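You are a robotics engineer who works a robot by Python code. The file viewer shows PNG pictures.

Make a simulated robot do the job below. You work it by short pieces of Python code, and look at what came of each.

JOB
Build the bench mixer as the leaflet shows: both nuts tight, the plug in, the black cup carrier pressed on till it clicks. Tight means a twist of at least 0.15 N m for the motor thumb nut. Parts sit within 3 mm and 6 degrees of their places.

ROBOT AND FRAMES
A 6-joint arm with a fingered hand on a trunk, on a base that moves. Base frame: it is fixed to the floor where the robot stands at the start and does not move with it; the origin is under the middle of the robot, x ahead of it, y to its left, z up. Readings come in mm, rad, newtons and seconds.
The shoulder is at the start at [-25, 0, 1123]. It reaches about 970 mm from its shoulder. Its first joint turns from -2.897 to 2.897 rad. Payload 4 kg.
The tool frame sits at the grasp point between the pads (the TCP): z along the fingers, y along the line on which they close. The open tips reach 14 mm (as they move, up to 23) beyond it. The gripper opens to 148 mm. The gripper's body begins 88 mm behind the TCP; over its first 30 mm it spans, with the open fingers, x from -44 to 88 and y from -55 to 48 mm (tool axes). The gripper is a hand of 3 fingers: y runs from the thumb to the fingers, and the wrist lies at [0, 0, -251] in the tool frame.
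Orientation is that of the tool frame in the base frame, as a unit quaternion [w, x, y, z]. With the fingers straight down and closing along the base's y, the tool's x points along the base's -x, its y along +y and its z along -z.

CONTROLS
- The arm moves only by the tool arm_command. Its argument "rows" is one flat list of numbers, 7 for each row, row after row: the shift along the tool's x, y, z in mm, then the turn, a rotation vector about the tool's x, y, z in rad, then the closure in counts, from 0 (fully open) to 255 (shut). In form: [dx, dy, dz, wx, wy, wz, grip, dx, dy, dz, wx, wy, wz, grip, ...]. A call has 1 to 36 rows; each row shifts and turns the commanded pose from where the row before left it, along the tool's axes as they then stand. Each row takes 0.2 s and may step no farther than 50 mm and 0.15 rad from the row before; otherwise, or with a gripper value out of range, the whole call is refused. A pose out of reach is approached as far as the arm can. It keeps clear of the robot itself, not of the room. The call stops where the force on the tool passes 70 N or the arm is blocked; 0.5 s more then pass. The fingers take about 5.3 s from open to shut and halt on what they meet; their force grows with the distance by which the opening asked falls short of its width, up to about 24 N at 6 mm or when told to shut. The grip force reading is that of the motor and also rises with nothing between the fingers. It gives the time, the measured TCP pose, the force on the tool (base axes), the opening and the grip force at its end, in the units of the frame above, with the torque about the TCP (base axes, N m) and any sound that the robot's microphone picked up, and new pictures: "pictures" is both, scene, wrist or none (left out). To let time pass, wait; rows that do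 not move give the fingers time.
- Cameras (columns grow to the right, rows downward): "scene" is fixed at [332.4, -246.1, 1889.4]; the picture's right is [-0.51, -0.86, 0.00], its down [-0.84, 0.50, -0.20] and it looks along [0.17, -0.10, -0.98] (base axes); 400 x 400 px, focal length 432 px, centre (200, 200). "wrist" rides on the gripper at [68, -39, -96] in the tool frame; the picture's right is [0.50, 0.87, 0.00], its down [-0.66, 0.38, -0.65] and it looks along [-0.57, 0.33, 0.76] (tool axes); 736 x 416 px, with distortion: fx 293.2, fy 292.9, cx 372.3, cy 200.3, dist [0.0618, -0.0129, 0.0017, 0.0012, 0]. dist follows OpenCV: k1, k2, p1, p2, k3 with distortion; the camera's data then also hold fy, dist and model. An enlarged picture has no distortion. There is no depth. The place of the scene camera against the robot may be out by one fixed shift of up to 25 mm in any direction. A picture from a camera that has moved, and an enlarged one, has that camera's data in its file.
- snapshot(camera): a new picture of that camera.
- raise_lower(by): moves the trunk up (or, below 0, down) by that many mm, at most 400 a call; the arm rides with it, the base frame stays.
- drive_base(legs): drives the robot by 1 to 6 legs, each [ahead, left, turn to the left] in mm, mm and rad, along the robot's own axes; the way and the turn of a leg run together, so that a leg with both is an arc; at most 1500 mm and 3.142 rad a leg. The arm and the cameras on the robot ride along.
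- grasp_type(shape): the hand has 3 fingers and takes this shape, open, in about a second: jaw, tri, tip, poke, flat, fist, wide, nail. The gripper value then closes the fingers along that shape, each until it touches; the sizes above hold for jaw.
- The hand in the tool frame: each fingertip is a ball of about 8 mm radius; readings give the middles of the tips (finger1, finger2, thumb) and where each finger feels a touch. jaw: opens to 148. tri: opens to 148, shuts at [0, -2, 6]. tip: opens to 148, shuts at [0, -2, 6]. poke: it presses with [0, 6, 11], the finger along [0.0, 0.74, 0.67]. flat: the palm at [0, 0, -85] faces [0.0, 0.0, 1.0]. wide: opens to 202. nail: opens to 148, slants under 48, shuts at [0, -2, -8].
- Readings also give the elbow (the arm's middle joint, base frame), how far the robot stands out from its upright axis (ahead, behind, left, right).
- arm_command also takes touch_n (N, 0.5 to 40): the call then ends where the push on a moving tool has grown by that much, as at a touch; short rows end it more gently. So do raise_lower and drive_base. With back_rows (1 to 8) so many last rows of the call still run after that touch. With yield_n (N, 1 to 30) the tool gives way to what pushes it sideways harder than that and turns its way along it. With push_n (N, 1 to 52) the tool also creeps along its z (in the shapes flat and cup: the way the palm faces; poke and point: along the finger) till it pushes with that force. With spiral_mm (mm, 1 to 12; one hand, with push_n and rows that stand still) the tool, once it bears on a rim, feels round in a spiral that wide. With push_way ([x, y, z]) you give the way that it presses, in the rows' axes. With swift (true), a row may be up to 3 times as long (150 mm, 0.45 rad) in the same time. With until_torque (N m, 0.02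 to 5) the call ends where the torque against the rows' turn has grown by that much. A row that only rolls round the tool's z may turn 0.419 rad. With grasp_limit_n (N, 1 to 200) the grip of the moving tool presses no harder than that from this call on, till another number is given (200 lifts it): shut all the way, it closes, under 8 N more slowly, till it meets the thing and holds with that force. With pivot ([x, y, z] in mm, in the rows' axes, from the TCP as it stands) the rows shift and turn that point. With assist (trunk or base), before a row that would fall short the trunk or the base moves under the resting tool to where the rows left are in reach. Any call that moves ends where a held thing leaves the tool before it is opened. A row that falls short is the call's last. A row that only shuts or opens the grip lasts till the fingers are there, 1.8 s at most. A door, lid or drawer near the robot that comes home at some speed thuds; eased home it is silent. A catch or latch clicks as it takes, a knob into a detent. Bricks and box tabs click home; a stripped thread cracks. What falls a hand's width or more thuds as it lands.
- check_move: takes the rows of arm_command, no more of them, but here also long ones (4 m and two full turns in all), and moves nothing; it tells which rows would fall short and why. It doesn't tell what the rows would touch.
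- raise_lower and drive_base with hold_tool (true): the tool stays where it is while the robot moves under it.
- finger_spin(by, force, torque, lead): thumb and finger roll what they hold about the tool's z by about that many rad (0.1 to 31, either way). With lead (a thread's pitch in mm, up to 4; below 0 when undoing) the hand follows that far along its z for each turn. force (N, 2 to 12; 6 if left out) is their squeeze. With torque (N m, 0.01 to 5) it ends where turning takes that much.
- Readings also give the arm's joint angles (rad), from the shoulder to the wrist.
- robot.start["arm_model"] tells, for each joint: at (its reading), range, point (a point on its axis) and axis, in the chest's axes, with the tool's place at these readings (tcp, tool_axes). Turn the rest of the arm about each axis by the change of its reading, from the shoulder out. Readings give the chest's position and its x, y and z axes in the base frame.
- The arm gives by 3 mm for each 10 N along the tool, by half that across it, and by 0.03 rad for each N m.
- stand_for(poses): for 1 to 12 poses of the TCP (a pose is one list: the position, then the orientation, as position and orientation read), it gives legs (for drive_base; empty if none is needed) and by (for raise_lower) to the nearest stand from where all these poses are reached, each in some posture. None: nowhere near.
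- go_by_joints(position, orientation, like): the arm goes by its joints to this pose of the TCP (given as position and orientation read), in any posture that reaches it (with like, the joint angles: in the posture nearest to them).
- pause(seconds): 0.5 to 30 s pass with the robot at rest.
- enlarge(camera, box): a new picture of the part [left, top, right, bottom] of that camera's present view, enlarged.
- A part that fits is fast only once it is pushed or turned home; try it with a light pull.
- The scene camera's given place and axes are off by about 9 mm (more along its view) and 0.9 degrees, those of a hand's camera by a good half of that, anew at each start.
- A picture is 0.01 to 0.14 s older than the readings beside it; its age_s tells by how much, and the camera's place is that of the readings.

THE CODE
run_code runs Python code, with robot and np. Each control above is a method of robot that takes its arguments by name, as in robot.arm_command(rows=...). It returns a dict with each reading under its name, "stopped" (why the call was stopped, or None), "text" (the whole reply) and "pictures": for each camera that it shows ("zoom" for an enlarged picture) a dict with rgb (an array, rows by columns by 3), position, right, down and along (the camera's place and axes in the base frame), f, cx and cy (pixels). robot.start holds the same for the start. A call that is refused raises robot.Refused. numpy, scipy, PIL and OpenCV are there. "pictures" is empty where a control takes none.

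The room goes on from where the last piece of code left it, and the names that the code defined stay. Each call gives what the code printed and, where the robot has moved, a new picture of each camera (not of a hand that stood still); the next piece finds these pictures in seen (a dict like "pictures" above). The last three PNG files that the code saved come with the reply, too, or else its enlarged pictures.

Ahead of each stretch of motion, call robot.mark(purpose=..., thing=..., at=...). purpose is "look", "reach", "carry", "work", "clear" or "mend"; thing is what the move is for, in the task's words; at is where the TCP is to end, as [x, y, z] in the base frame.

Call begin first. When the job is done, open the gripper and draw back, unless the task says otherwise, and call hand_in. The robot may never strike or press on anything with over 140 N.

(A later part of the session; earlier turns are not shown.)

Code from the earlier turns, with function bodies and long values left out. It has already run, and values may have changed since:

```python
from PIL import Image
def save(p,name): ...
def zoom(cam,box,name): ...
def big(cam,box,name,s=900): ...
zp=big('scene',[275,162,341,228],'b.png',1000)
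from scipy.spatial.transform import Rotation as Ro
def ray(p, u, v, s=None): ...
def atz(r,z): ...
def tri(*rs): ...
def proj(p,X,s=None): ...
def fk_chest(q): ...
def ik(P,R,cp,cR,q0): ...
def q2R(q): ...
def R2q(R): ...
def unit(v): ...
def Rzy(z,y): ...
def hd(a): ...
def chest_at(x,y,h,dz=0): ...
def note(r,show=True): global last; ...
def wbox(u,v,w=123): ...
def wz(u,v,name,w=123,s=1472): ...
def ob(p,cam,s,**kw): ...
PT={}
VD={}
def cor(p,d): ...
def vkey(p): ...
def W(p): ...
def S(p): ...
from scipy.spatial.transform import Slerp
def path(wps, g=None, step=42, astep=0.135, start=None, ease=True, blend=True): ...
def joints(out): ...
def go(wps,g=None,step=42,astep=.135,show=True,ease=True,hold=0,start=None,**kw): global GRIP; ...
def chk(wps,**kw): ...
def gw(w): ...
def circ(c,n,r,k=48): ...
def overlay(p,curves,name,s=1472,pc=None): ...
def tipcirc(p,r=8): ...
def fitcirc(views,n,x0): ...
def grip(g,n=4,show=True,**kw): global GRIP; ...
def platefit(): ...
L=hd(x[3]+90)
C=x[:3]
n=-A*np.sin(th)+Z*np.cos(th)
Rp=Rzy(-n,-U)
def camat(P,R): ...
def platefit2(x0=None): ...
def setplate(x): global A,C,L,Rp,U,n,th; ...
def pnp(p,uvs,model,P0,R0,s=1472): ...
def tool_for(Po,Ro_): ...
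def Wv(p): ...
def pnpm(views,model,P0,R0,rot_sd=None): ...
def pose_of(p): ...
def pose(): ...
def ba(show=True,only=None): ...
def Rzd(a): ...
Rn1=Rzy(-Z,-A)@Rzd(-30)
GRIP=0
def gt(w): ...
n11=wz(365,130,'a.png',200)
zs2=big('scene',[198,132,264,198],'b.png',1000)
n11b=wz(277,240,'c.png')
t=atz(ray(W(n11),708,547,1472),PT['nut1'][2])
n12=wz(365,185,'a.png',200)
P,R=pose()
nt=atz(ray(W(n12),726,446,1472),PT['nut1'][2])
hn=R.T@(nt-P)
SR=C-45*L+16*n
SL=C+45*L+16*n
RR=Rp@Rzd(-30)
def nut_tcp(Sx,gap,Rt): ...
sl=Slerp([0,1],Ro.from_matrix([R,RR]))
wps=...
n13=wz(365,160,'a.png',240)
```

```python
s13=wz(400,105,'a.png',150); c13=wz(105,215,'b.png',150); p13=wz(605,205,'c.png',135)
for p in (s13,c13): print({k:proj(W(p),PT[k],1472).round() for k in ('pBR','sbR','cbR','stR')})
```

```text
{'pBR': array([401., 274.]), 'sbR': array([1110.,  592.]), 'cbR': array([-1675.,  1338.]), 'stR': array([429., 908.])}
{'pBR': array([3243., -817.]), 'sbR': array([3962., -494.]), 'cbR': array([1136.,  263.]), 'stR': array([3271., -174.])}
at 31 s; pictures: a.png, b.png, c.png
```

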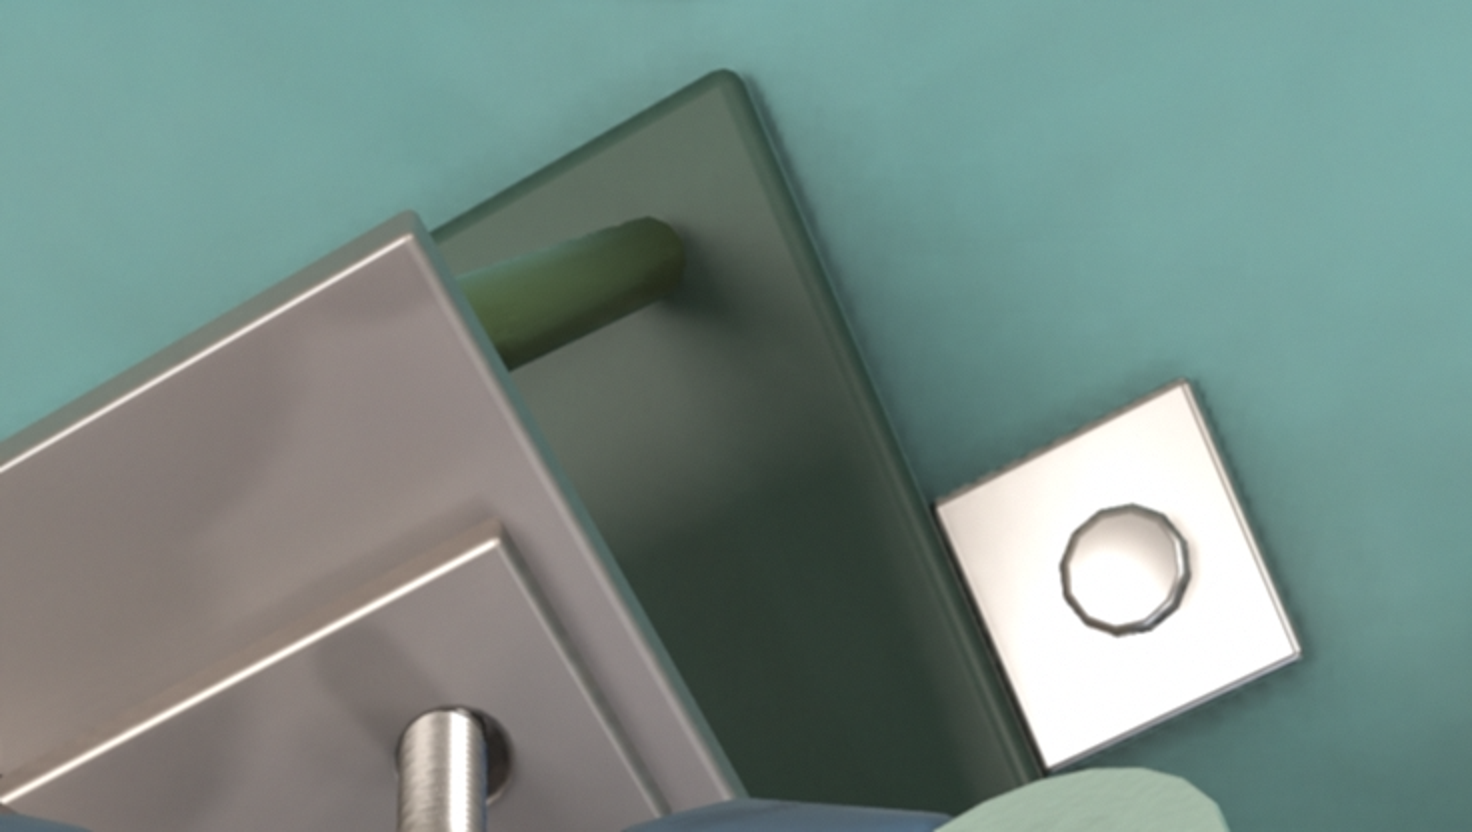

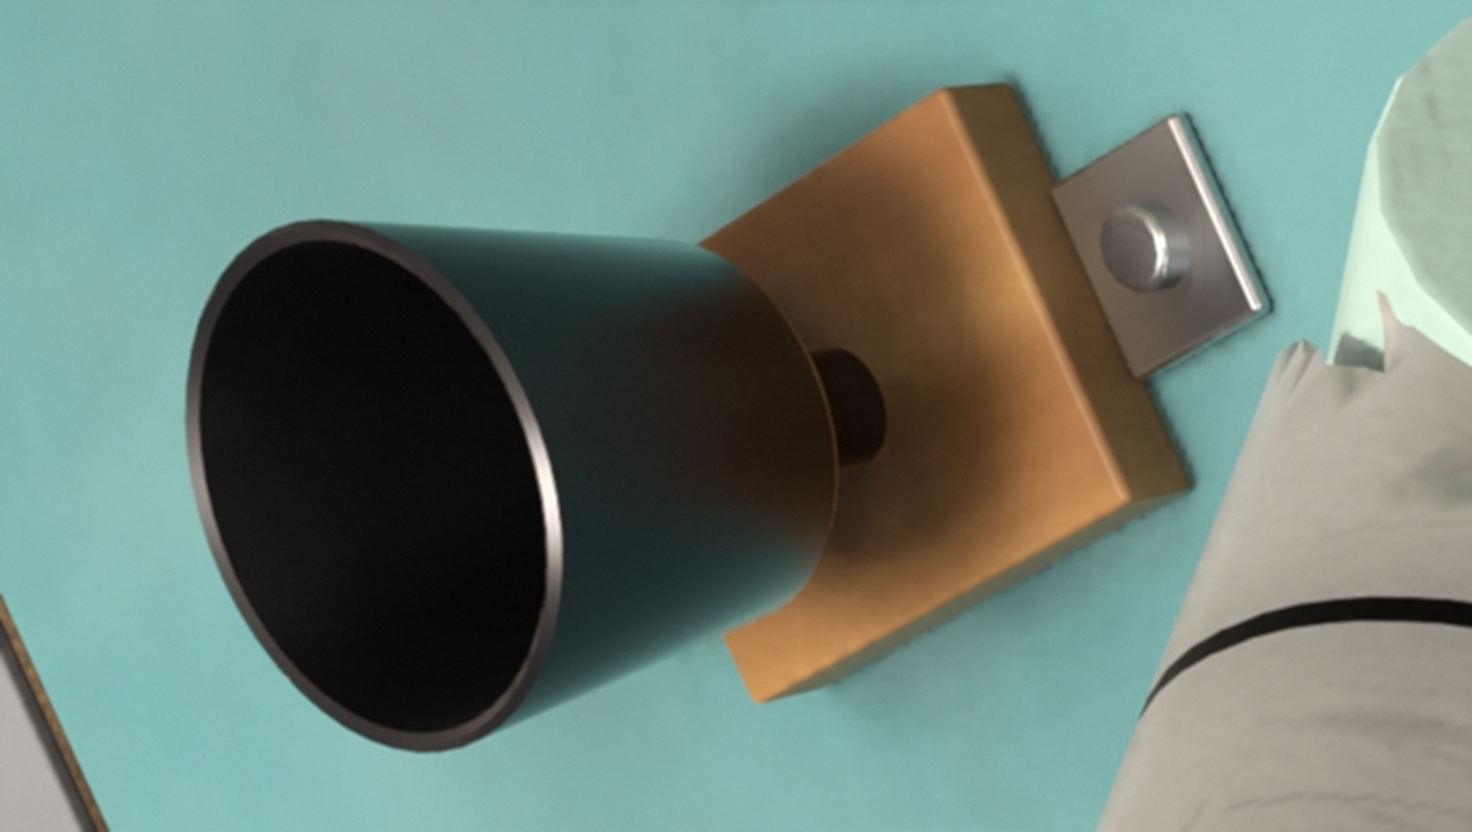

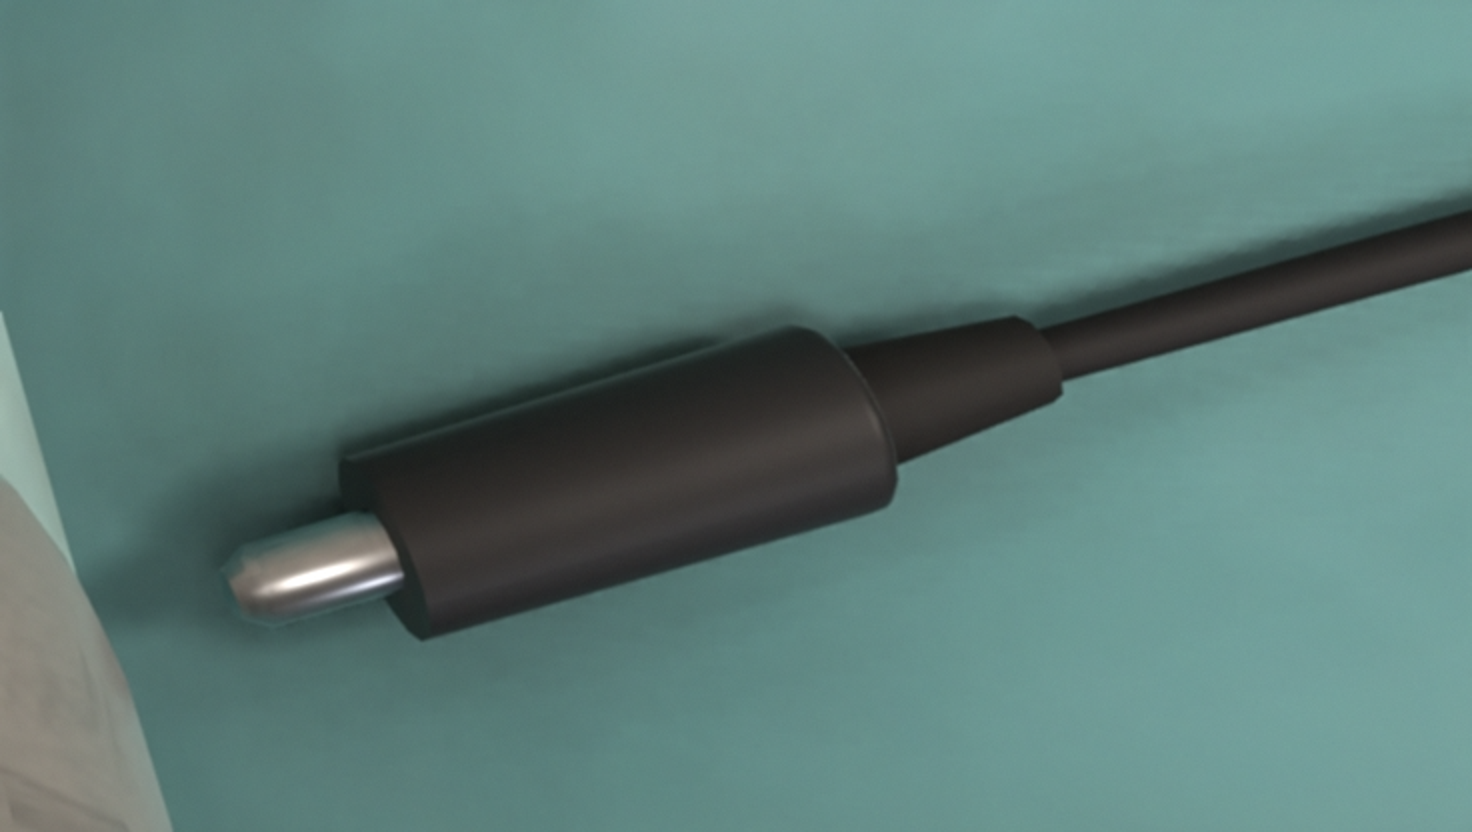

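```python
ob(n13,'w',1472,stR=(765,363)); ob(s13,'w',1472,pBR=(413,231),sbR=(1123,571)); ob(c13,'w',1472,cbR=(1134,249))
ob(p13,'w',1472,gtip=(235,590),gb0=(382,549),gb1=(843,416),gb2=(1038,358))
ob(zp,'s',1000,gtip=(168,513),gb0=(221,507),gb1=(380,481),gb2=(444,473))
ba(); x=platefit2(); setplate(x)
print(VD[vkey(n13)])
SR=C-45*L+16*n; SL=C+45*L+16*n
def truepose(p):
    # tool pose consistent with the per-view correction
    a=W(p); b=Wv(p); P,R=pose_of(p)
    Q=np.c_[b['right'],b['down'],b['along']]@np.c_[a['right'],a['down'],a['along']].T
    return b['position']+Q@(P-a['position']),Q@R
def intool(p,uv,z):
    P,R=pose_of(p); o,d=ray(W(p),*uv,1472); o=R.T@(o-P); d=R.T@d; return o+d*(z-o[2])/d[2]
P,R=truepose(n13); print(P,pose()[0],last['position'])
print('stud in tool',R.T@(PT['stR']-P),R.T@(SR-P),'axis',R.T@-n)
print('nut',intool(n13,(727,591),2.3),intool(n13,(727,591),1.5))
```

```text
cost 115.4413432705975 n 116
scene [-12.629   0.558  -7.954] [-6.7   11.325 13.382]
wrist [ 3.075  1.611 -6.775] [1.307 6.081 0.919] sd [0.503 0.887 0.812] [1.131 1.511 1.613]
cbL [ 706.042 -172.71   866.572] [0.344 0.324 1.225]
cbR [ 672.875 -260.711  866.319] [0.388 0.303 1.162]
gb0 [ 396.732 -538.263  868.068] [0.735 0.805 1.406]
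gb1 [ 386.896 -561.964  868.768] [0.78  0.862 1.421]
gb2 [ 382.607 -571.711  867.904] [0.798 0.887 1.424]
gtip [ 400.36  -530.291  868.543] [0.687 0.779 1.226]
mhA [ 899.836 -189.602  883.753] [0.512 0.49  1.144]
mhB [ 824.649 -238.701  883.595] [0.43  0.372 1.101]
mshaft [ 862.155 -214.303  914.399] [0.468 0.428 1.098]
msock [ 888.951 -255.178  897.089] [0.526 0.471 1.106]
nut1 [ 531.297 -231.316  875.826] [0.33  0.366 1.087]
nut2 [ 529.927 -131.903  875.799] [0.344 0.431 1.113]
pBL [ 577.459 -401.432  951.77 ] [0.566 0.461 1.063]
pBR [ 536.755 -509.132  952.233] [0.659 0.558 1.086]
pFL [ 538.948 -386.593  921.191] [0.579 0.525 1.281]
pFR [ 498.    -494.165  922.909] [0.608 0.584 1.157]
sbL [ 566.866 -370.974  867.631] [0.5   0.474 1.109]
sbR [ 508.888 -524.079  867.509] [0.645 0.64  1.134]
shaft [ 518.798 -440.85   963.749] [0.566 0.505 1.095]
sock [ 490.984 -430.438  921.796] [0.534 0.535 1.133]
stL [ 545.122 -402.449  949.635] [0.49  0.433 1.032]
stR [ 512.899 -486.453  950.655] [0.603 0.548 1.069]
  res w pBR [ 570.4 -416.9 1159.6] [ 1.37  -5.892]
  res w pBL [ 466.6 -494.2 1074.6] [-3.359 -2.794]
  res w pBL [ 482.2 -502.2 1046.7] [3.096 1.71 ]
[ 537.804 -447.926  937.019  -20.732    0.623   57.473   25.548   16.171   44.758] 35.669361993879235 6.230003441226927
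[-0.514  1.266  0.772  0.    -0.    -0.   ]
[ 496.499 -478.448  979.678] [ 496.946 -479.88   980.065] [495.6, -477.8, 980.5]
stud in tool [ 0.471  2.907 34.157] [ 0.549  3.081 34.863] axis [0.003 0.006 1.   ]
nut [-0.783  0.48   2.3  ] [-0.221  0.183  1.5  ]
at 31 s; pictures: none, as the robot has not moved
```

```python
def rel(rows,show=True,**kw):
    rr=[]
    for r in rows:
        r=list(r)+[0]*(6-len(r)); rr+=[float(v) for v in r]+([GRIP] if len(r)==6 else [])
    return note(robot.arm_command(rows=rr,**kw),show)
def brief():
    print({k:last.get(k) for k in ('position','wrist_force','torque','gripper_width','grasp_force','stopped')})
ob(s13,'w',1472,earR=(500,538))
rel([(0.6,1.7,7),(0.35,1.0,5.5),(0,0,3)],show=False); brief()
n14=wz(385,150,'a.png',240); c14=wz(130,215,'b.png',150)
for p in (n14,c14): print({k:proj(W(p),PT[k],1472).round() for k in ('pBR','pFR','sbR','cbR','stR')})
```

```text
{'position': [502.1, -484.0, 968.5], 'wrist_force': [0.8, -1.8, -1.1], 'torque': [0.01, -0.03, 0.0], 'gripper_width': 18.6, 'grasp_force': 11.6, 'stopped': None}
{'pBR': array([592.,  76.]), 'pFR': array([865., 545.]), 'sbR': array([1064.,  278.]), 'cbR': array([-736.,  750.]), 'stR': array([612., 498.])}
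{'pBR': array([2956., -775.]), 'pFR': array([3398.,  -16.]), 'sbR': array([3719., -448.]), 'cbR': array([807., 316.]), 'stR': array([2988.,  -92.])}
at 32 s; pictures: scene, wrist, a.png, b.png
```

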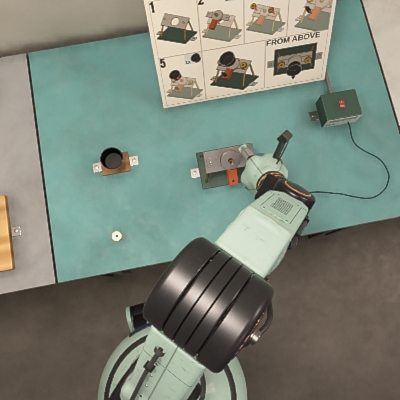

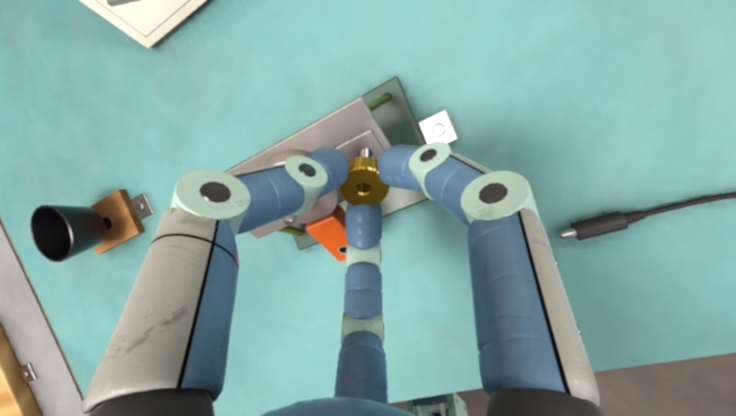

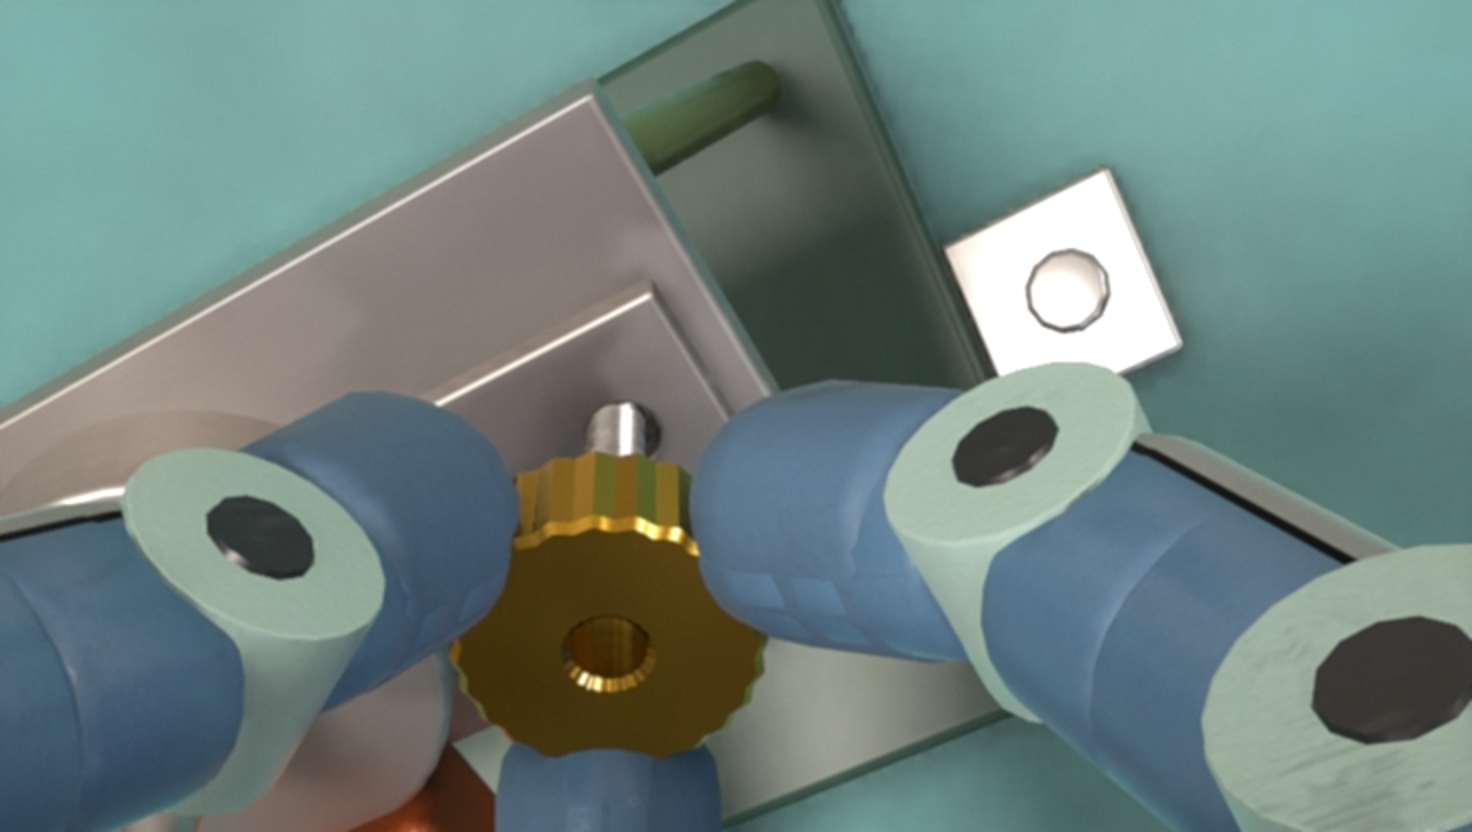

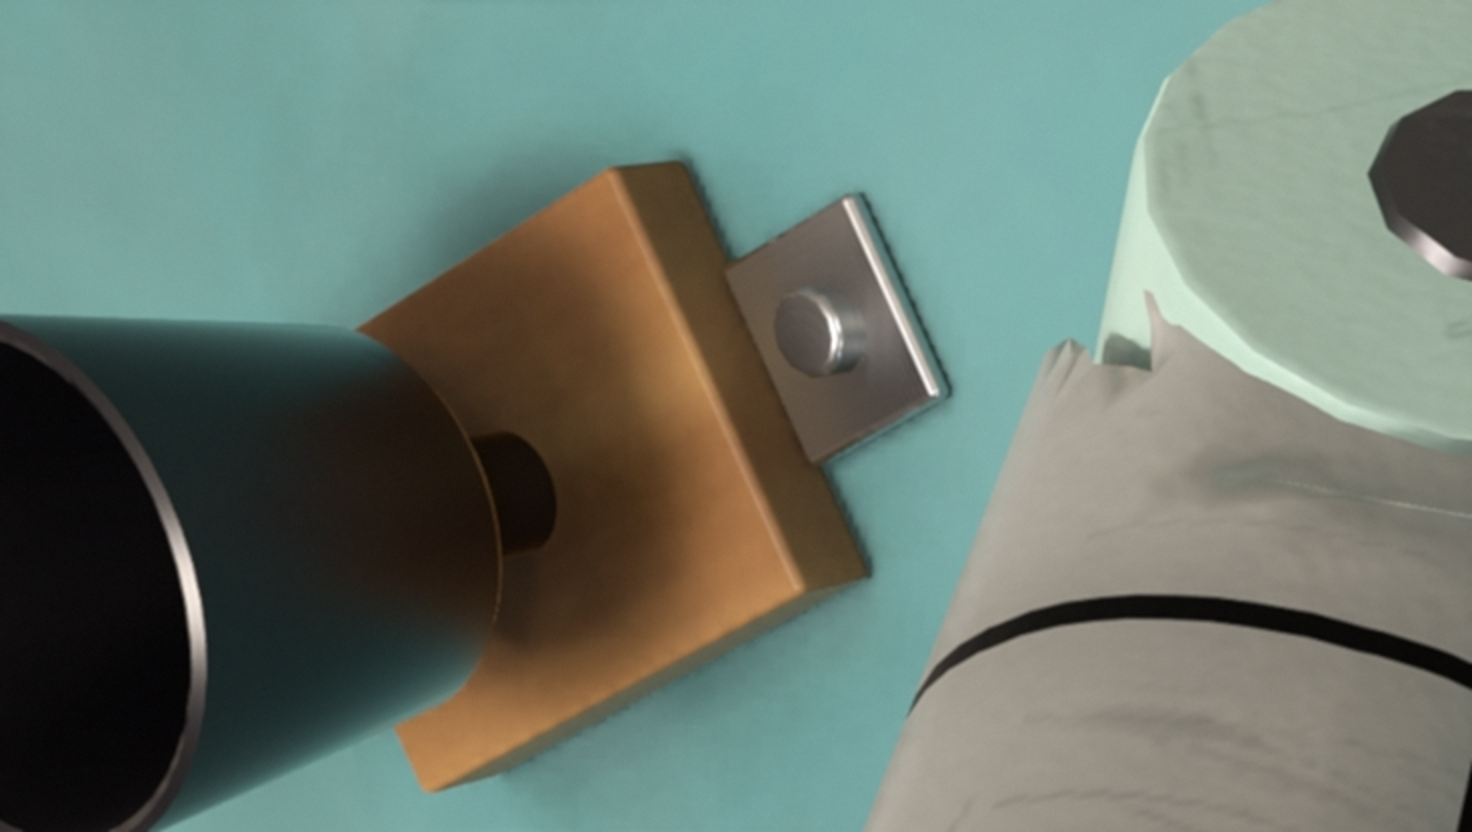

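```python
ob(n14,'w',1472,pBR=(593,93),sbR=(1066.5,291.5),earR=(653,292)); ob(c14,'w',1472,cbR=(806,333))
ba(only=['stR']); x=platefit2(); setplate(x); SR=C-45*L+16*n; SL=C+45*L+16*n
P,R=truepose(n14); print(P,pose()[0],last['position'],VD[vkey(n14)])
print('stud in tool',R.T@(PT['stR']-P),R.T@(SR-P),'axis',R.T@-n)
print('nut',intool(n14,(609,654),2.3),intool(n14,(609,654),1.5))
```

```text
cost 122.65947875763352 n 123
scene [-12.764   0.458  -7.859] [-6.905 11.457 13.582]
wrist [ 3.185  1.368 -6.518] [1.339 6.02  1.175] sd [0.485 0.867 0.799] [1.107 1.469 1.606]
stR [ 512.85  -486.471  950.296] [0.598 0.528 1.039]
  res w pBR [ 570.4 -416.9 1159.6] [ 1.386 -5.931]
  res w pBL [ 466.6 -494.2 1074.6] [-3.338 -2.817]
  res w pBL [ 482.2 -502.2 1046.7] [3.11 1.7 ]
[ 537.77  -447.934  936.66   -20.744    0.622   57.495   25.558   16.181   44.776] 35.656666292383974 6.169944502896556
[ 501.946 -483.044  968.77 ] [ 501.025 -482.413  969.097] [502.1, -484.0, 968.5] [-0.121 -0.965  0.207  0.001  0.     0.   ]
stud in tool [-1.289  1.052 21.659] [-1.224  1.213 22.367] axis [0.002 0.004 1.   ]
nut [-0.534  0.591  2.3  ] [0.029 0.292 1.5  ]
at 32 s; pictures: none, as the robot has not moved
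```

```python
rel([(-0.6,0.4,2),(-0.15,0.1,2),(0,0,1.5),(0,0,1.5),(0,0,1.5),(0,0,1.5),(0,0,1.5)],touch_n=3)
n15=wz(385,150,'a.png',240); c15=wz(130,215,'b.png',150)
P,R=pose(); print('stud in tool',R.T@(SR-P))
```

```text
time_s: 33.9
position: [507.8, -484.8, 958.1]
orientation: [-0.106, 0.727, -0.613, 0.289]
wrist_force: [-0.2, 1.6, -0.5]
torque: [0.02, 0.0, 0.0]
gripper_width: 18.6
grasp_force: 8.7
shape: tip
fingertips: [[13.3, 9.2, 5.7], [-16.0, 7.6, 3.9], [0.4, -15.9, 6.2]]
touch: [[9.5, 6.4, 5.9], [-10.6, 5.1, 4.8], [-0.6, -11.2, 6.1]]
joint angles: [0.834, 0.337, 0.0, 2.222, 1.552, 0.531, 0.405]
elbow: [319.3, -241.0, 1446.9]
joints allow a turn about the tool's z of: [2.618, -3.316]
trunk travel left (down, up): [-273.0, 44.0]
robot x, y, heading: [238.2, -87.1, -0.346]
stands out: [414.0, 279.0, 361.0, 347.0]
chest position: [188.3, -68.3, 1127.9]
chest axes: [[0.9328, -0.3343, -0.1344], [0.3373, 0.9414, -0.0001], [0.1265, -0.0453, 0.9909]]
stud in tool [-0.297  0.6   11.877]
at 34 s; pictures: scene, wrist, a.png, b.png
```

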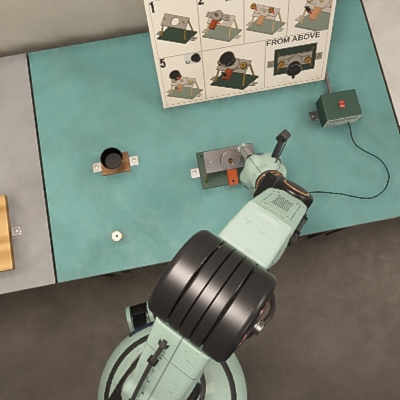

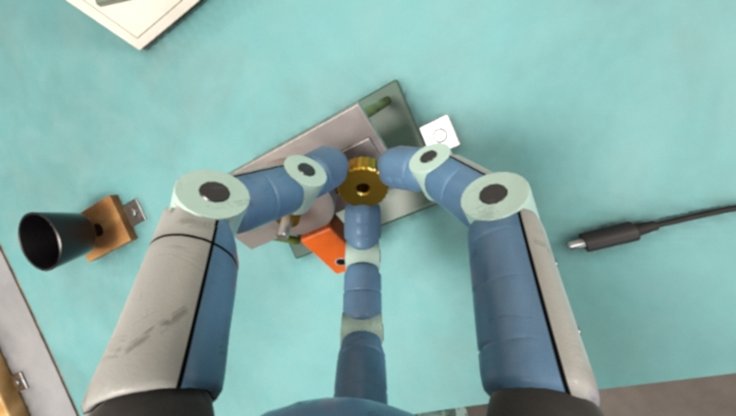

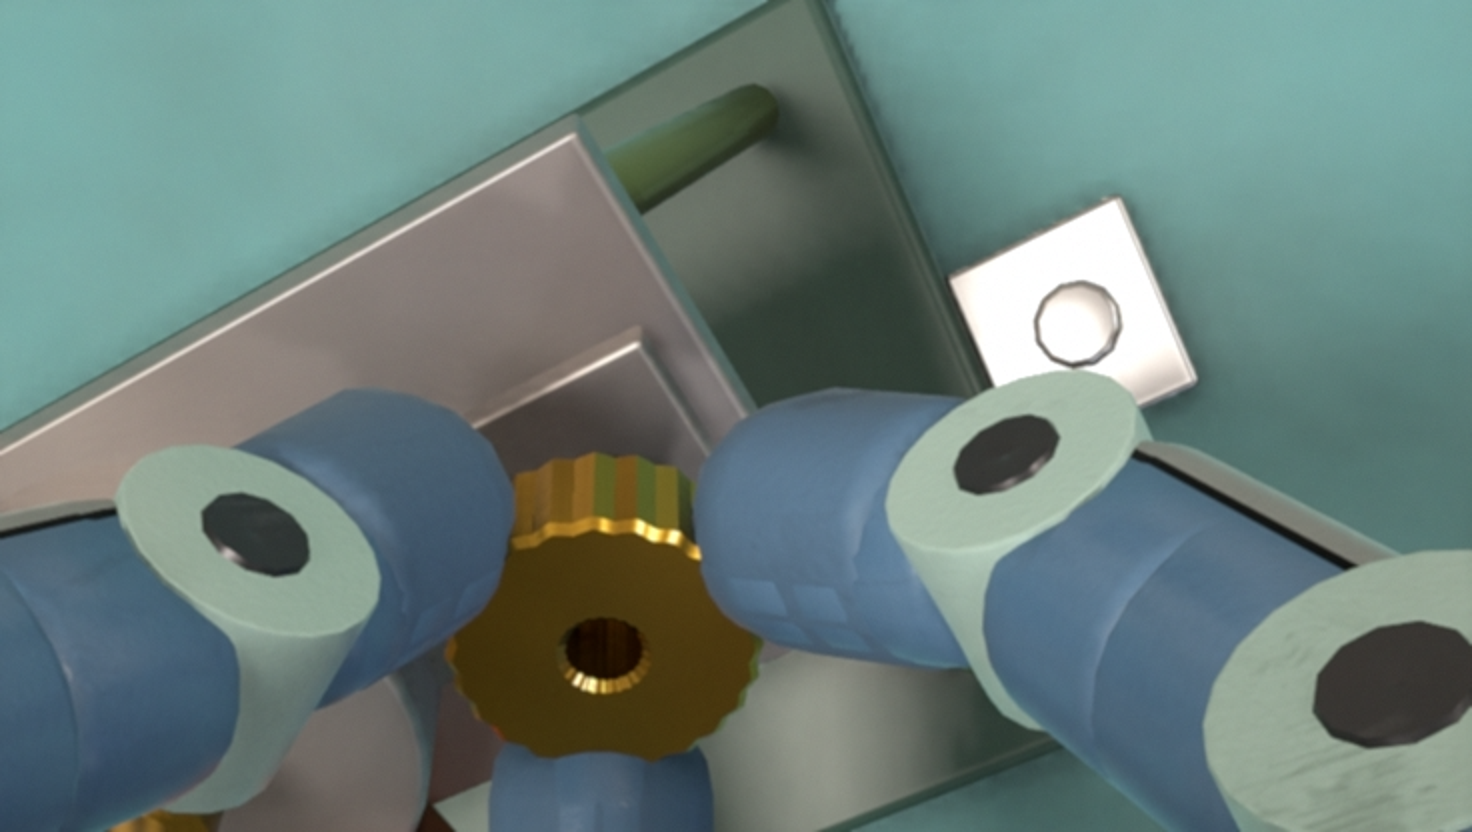

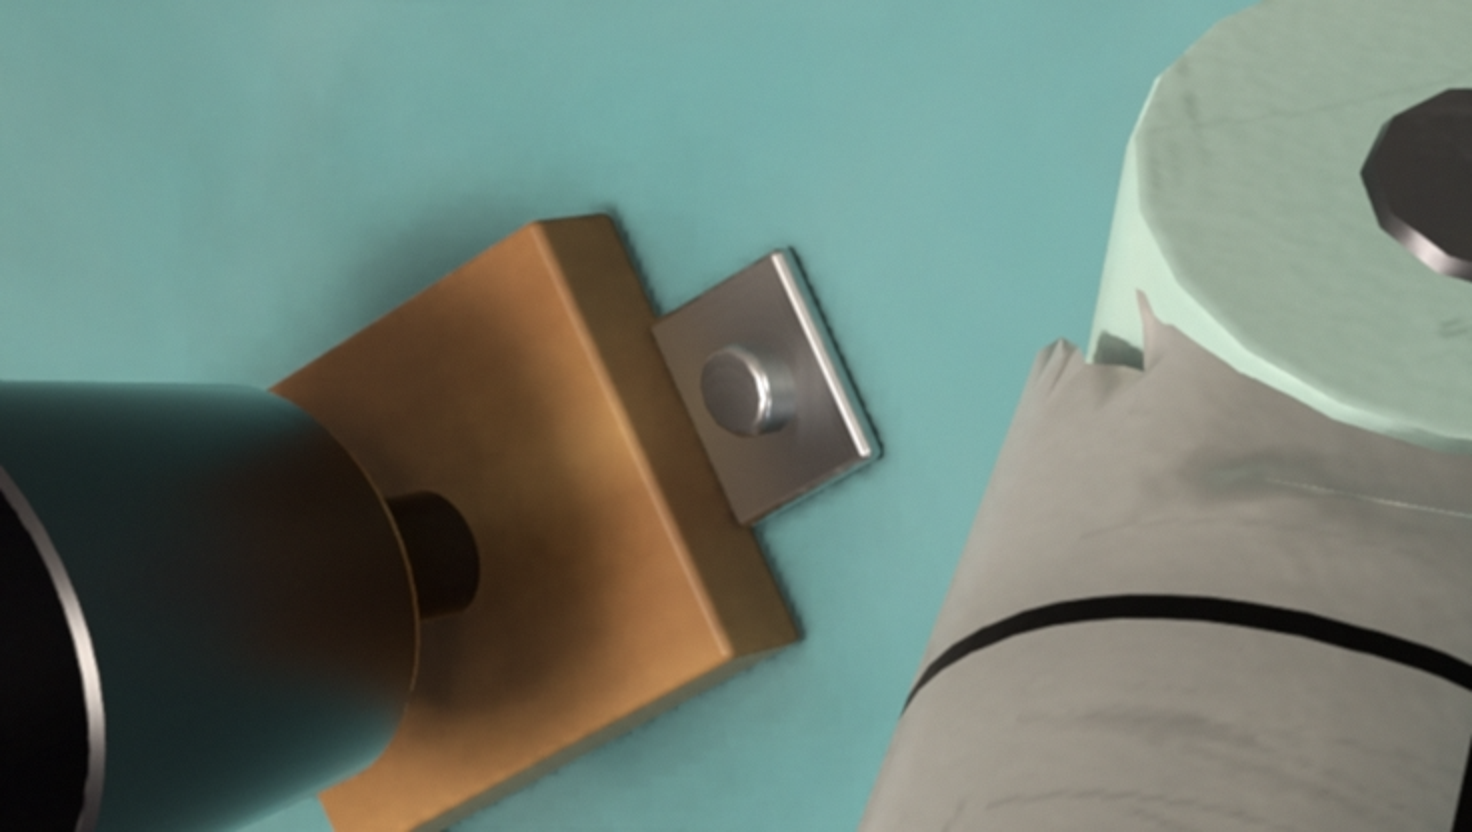

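```python
rel([(0,0,1.0)]*7,touch_n=3)
n16=wz(385,150,'a.png',240)
P,R=pose(); print('stud in tool',R.T@(SR-P),R.T@(SR-last['position']))
```

```text
time_s: 36.1
position: [510.2, -484.4, 952.5]
orientation: [-0.105, 0.728, -0.612, 0.29]
wrist_force: [1.0, 3.1, 0.0]
torque: [0.04, -0.01, 0.05]
gripper_width: 17.9
grasp_force: 10.8
shape: tip
fingertips: [[13.7, 8.2, 5.6], [-16.0, 7.6, 3.9], [0.4, -15.9, 6.2]]
touch: [[9.0, 6.3, 6.2], [-11.2, 5.2, 4.3], [0.1, -11.1, 6.3]]
joint angles: [0.826, 0.353, 0.0, 2.215, 1.576, 0.527, 0.386]
elbow: [322.3, -244.1, 1443.0]
joints allow a turn about the tool's z of: [2.618, -3.316]
trunk travel left (down, up): [-273.0, 44.0]
robot x, y, heading: [238.2, -87.1, -0.346]
stands out: [417.0, 279.0, 361.0, 346.0]
chest position: [188.3, -68.0, 1127.9]
chest axes: [[0.9328, -0.3343, -0.1344], [0.3373, 0.9414, -0.0003], [0.1266, -0.045, 0.9909]]
stopped in row 7: the force on the tool changed by as much as was asked; the commanded pose now lies on the row's line, as far along as the tool got
stud in tool [-0.55  -1.23   5.562] [ 1.607 -0.463  4.368]
at 36 s; pictures: scene, wrist, a.png
```

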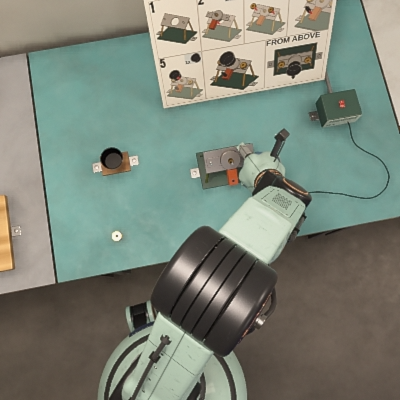

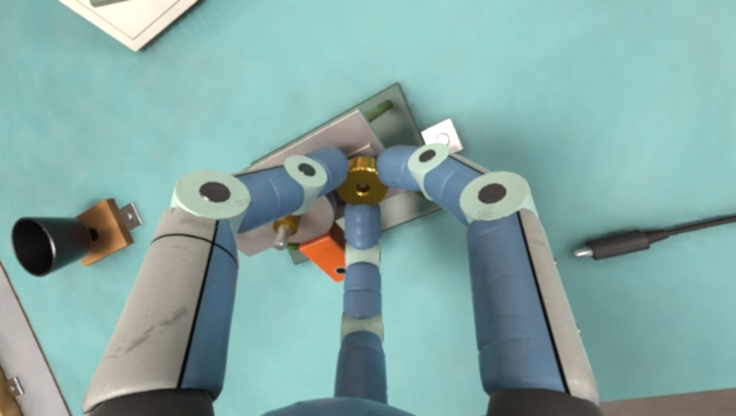

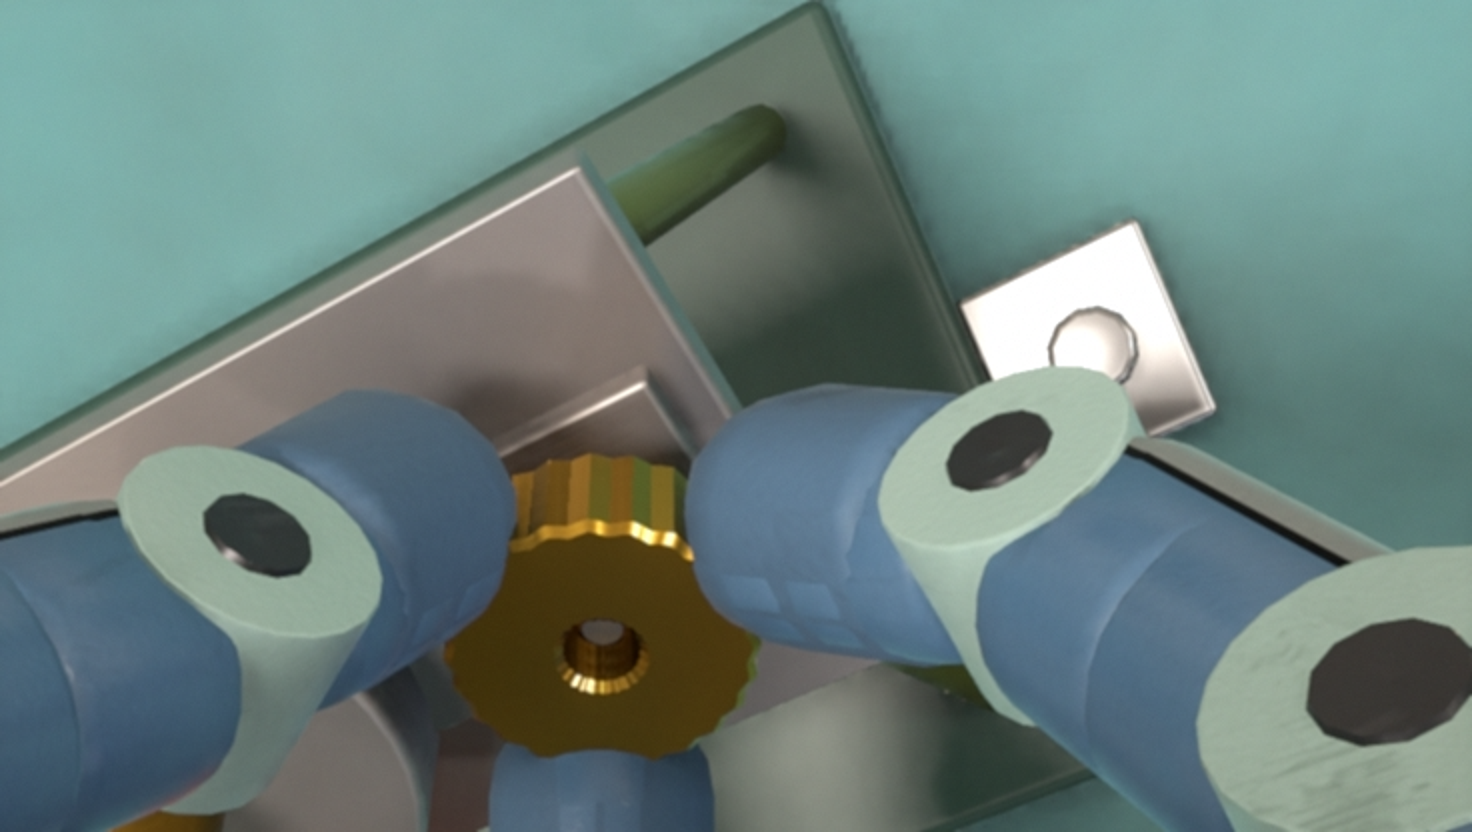

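```python
robot.mark(purpose='work',thing='motor thumb nut',at=[float(v) for v in SR+3*n])
note(robot.finger_spin(by=25,force=8,torque=0.22,lead=0.8))
print({k:v for k,v in last.items() if k not in ('text','pictures')}.keys())
n17=wz(385,150,'a.png',240)
P,R=pose(); print('stud in tool',R.T@(SR-P),R.T@(SR-last['position']))
```

```text
time_s: 96.4
position: [509.7, -484.9, 953.0]
orientation: [0.312, 0.257, 0.914, -0.027]
wrist_force: [-0.1, -0.4, 0.2]
mean force: [0.11, 0.09, 0.15]
torque: [0.0, -0.02, -0.02]
gripper_width: 28.3
grasp_force: 0.1
shape: tip
fingertips: [[19.5, 11.1, 5.5], [-17.8, 10.6, 6.0], [0.0, -20.9, 5.0]]
joint angles: [0.829, 0.353, 0.0, 2.225, 1.611, 0.534, 2.634]
elbow: [319.4, -245.9, 1443.6]
trunk travel left (down, up): [-273.0, 44.0]
robot x, y, heading: [238.1, -87.1, -0.346]
stands out: [425.0, 279.0, 361.0, 349.0]
chest position: [188.2, -68.3, 1127.9]
chest axes: [[0.9328, -0.3343, -0.1344], [0.3374, 0.9414, 0.0], [0.1265, -0.0453, 0.9909]]
fingers rolled: 10.524
strokes: 11
dict_keys(['stopped', 'time_s', 'position', 'orientation', 'wrist_force', 'mean force', 'torque', 'gripper_width', 'grasp_force', 'shape', 'fingertips', 'joint angles', 'elbow', 'trunk travel left (down, up)', 'robot x, y, heading', 'stands out', 'chest position', 'chest axes', 'fingers rolled', 'strokes'])
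stud in tool [-0.365  1.232  6.21 ] [-1.172 -0.291  4.96 ]
at 96 s; pictures: scene, wrist, a.png
```

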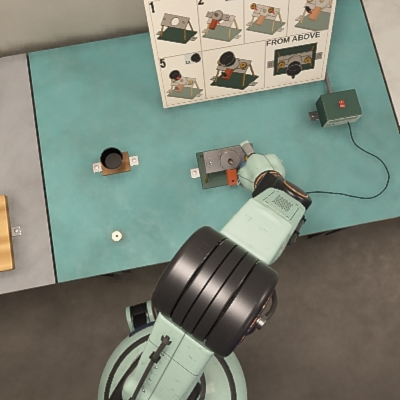

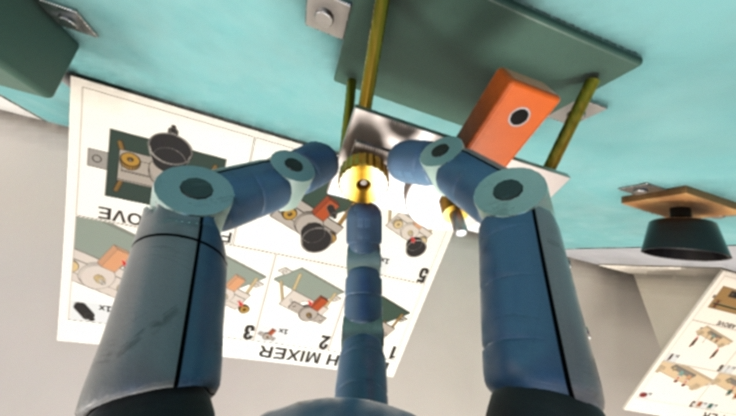

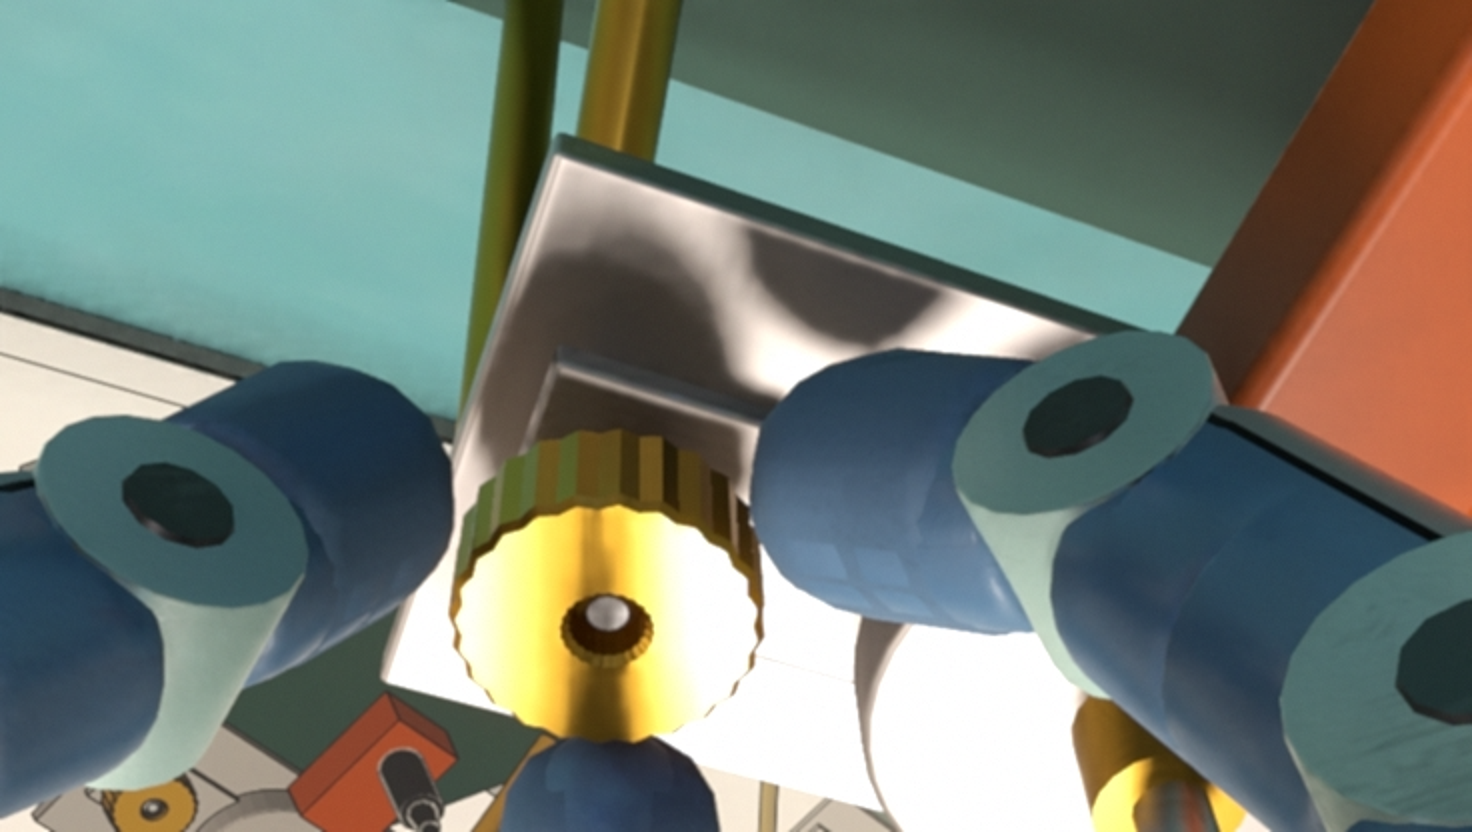

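```python
lf=wz(250,290,'b.png',420)
Image.open('b.png').rotate(180).save('b.png')
c17=wz(675,225,'c.png',150)
note(robot.finger_spin(by=25,force=8,torque=0.22,lead=0.8))
n18=wz(385,150,'a.png',240)
P,R=pose(); print('stud in tool',R.T@(SR-P),R.T@(SR-last['position']),np.degrees(Ro.from_matrix(Rp.T@R).as_rotvec()))
```

```text
time_s: 115.8
position: [504.3, -482.7, 960.4]
orientation: [0.274, -0.176, 0.933, -0.155]
wrist_force: [-1.1, 0.5, 1.6]
mean force: [-2.28, -0.39, 2.36]
torque: [-0.03, 0.06, 0.02]
gripper_width: 4.6
grasp_force: 8.0
shape: tip
fingertips: [[10.0, 6.4, 6.1], [-12.1, 7.1, 6.7], [0.3, -9.1, 5.8]]
touch: [[7.5, 6.5, 14.9], [-10.7, 5.8, 15.4], [-0.2, -9.5, 15.4]]
joint angles: [0.852, 0.337, 0.0, 2.224, 1.548, 0.56, 1.766]
elbow: [317.8, -241.9, 1446.0]
trunk travel left (down, up): [-273.0, 44.0]
robot x, y, heading: [238.1, -87.1, -0.346]
stands out: [404.0, 279.0, 361.0, 389.0]
chest position: [187.9, -68.2, 1127.8]
chest axes: [[0.9329, -0.3343, -0.1341], [0.3373, 0.9414, 0.0], [0.1263, -0.0452, 0.991]]
fingers rolled: 0.89
strokes: 1
stopped: the grip shut on nothing
stud in tool [-0.377  0.995 15.424] [-0.403 -1.572 14.367] [ 0.445 -1.427 48.287]
at 116 s; pictures: scene, wrist, b.png, c.png, a.png
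```

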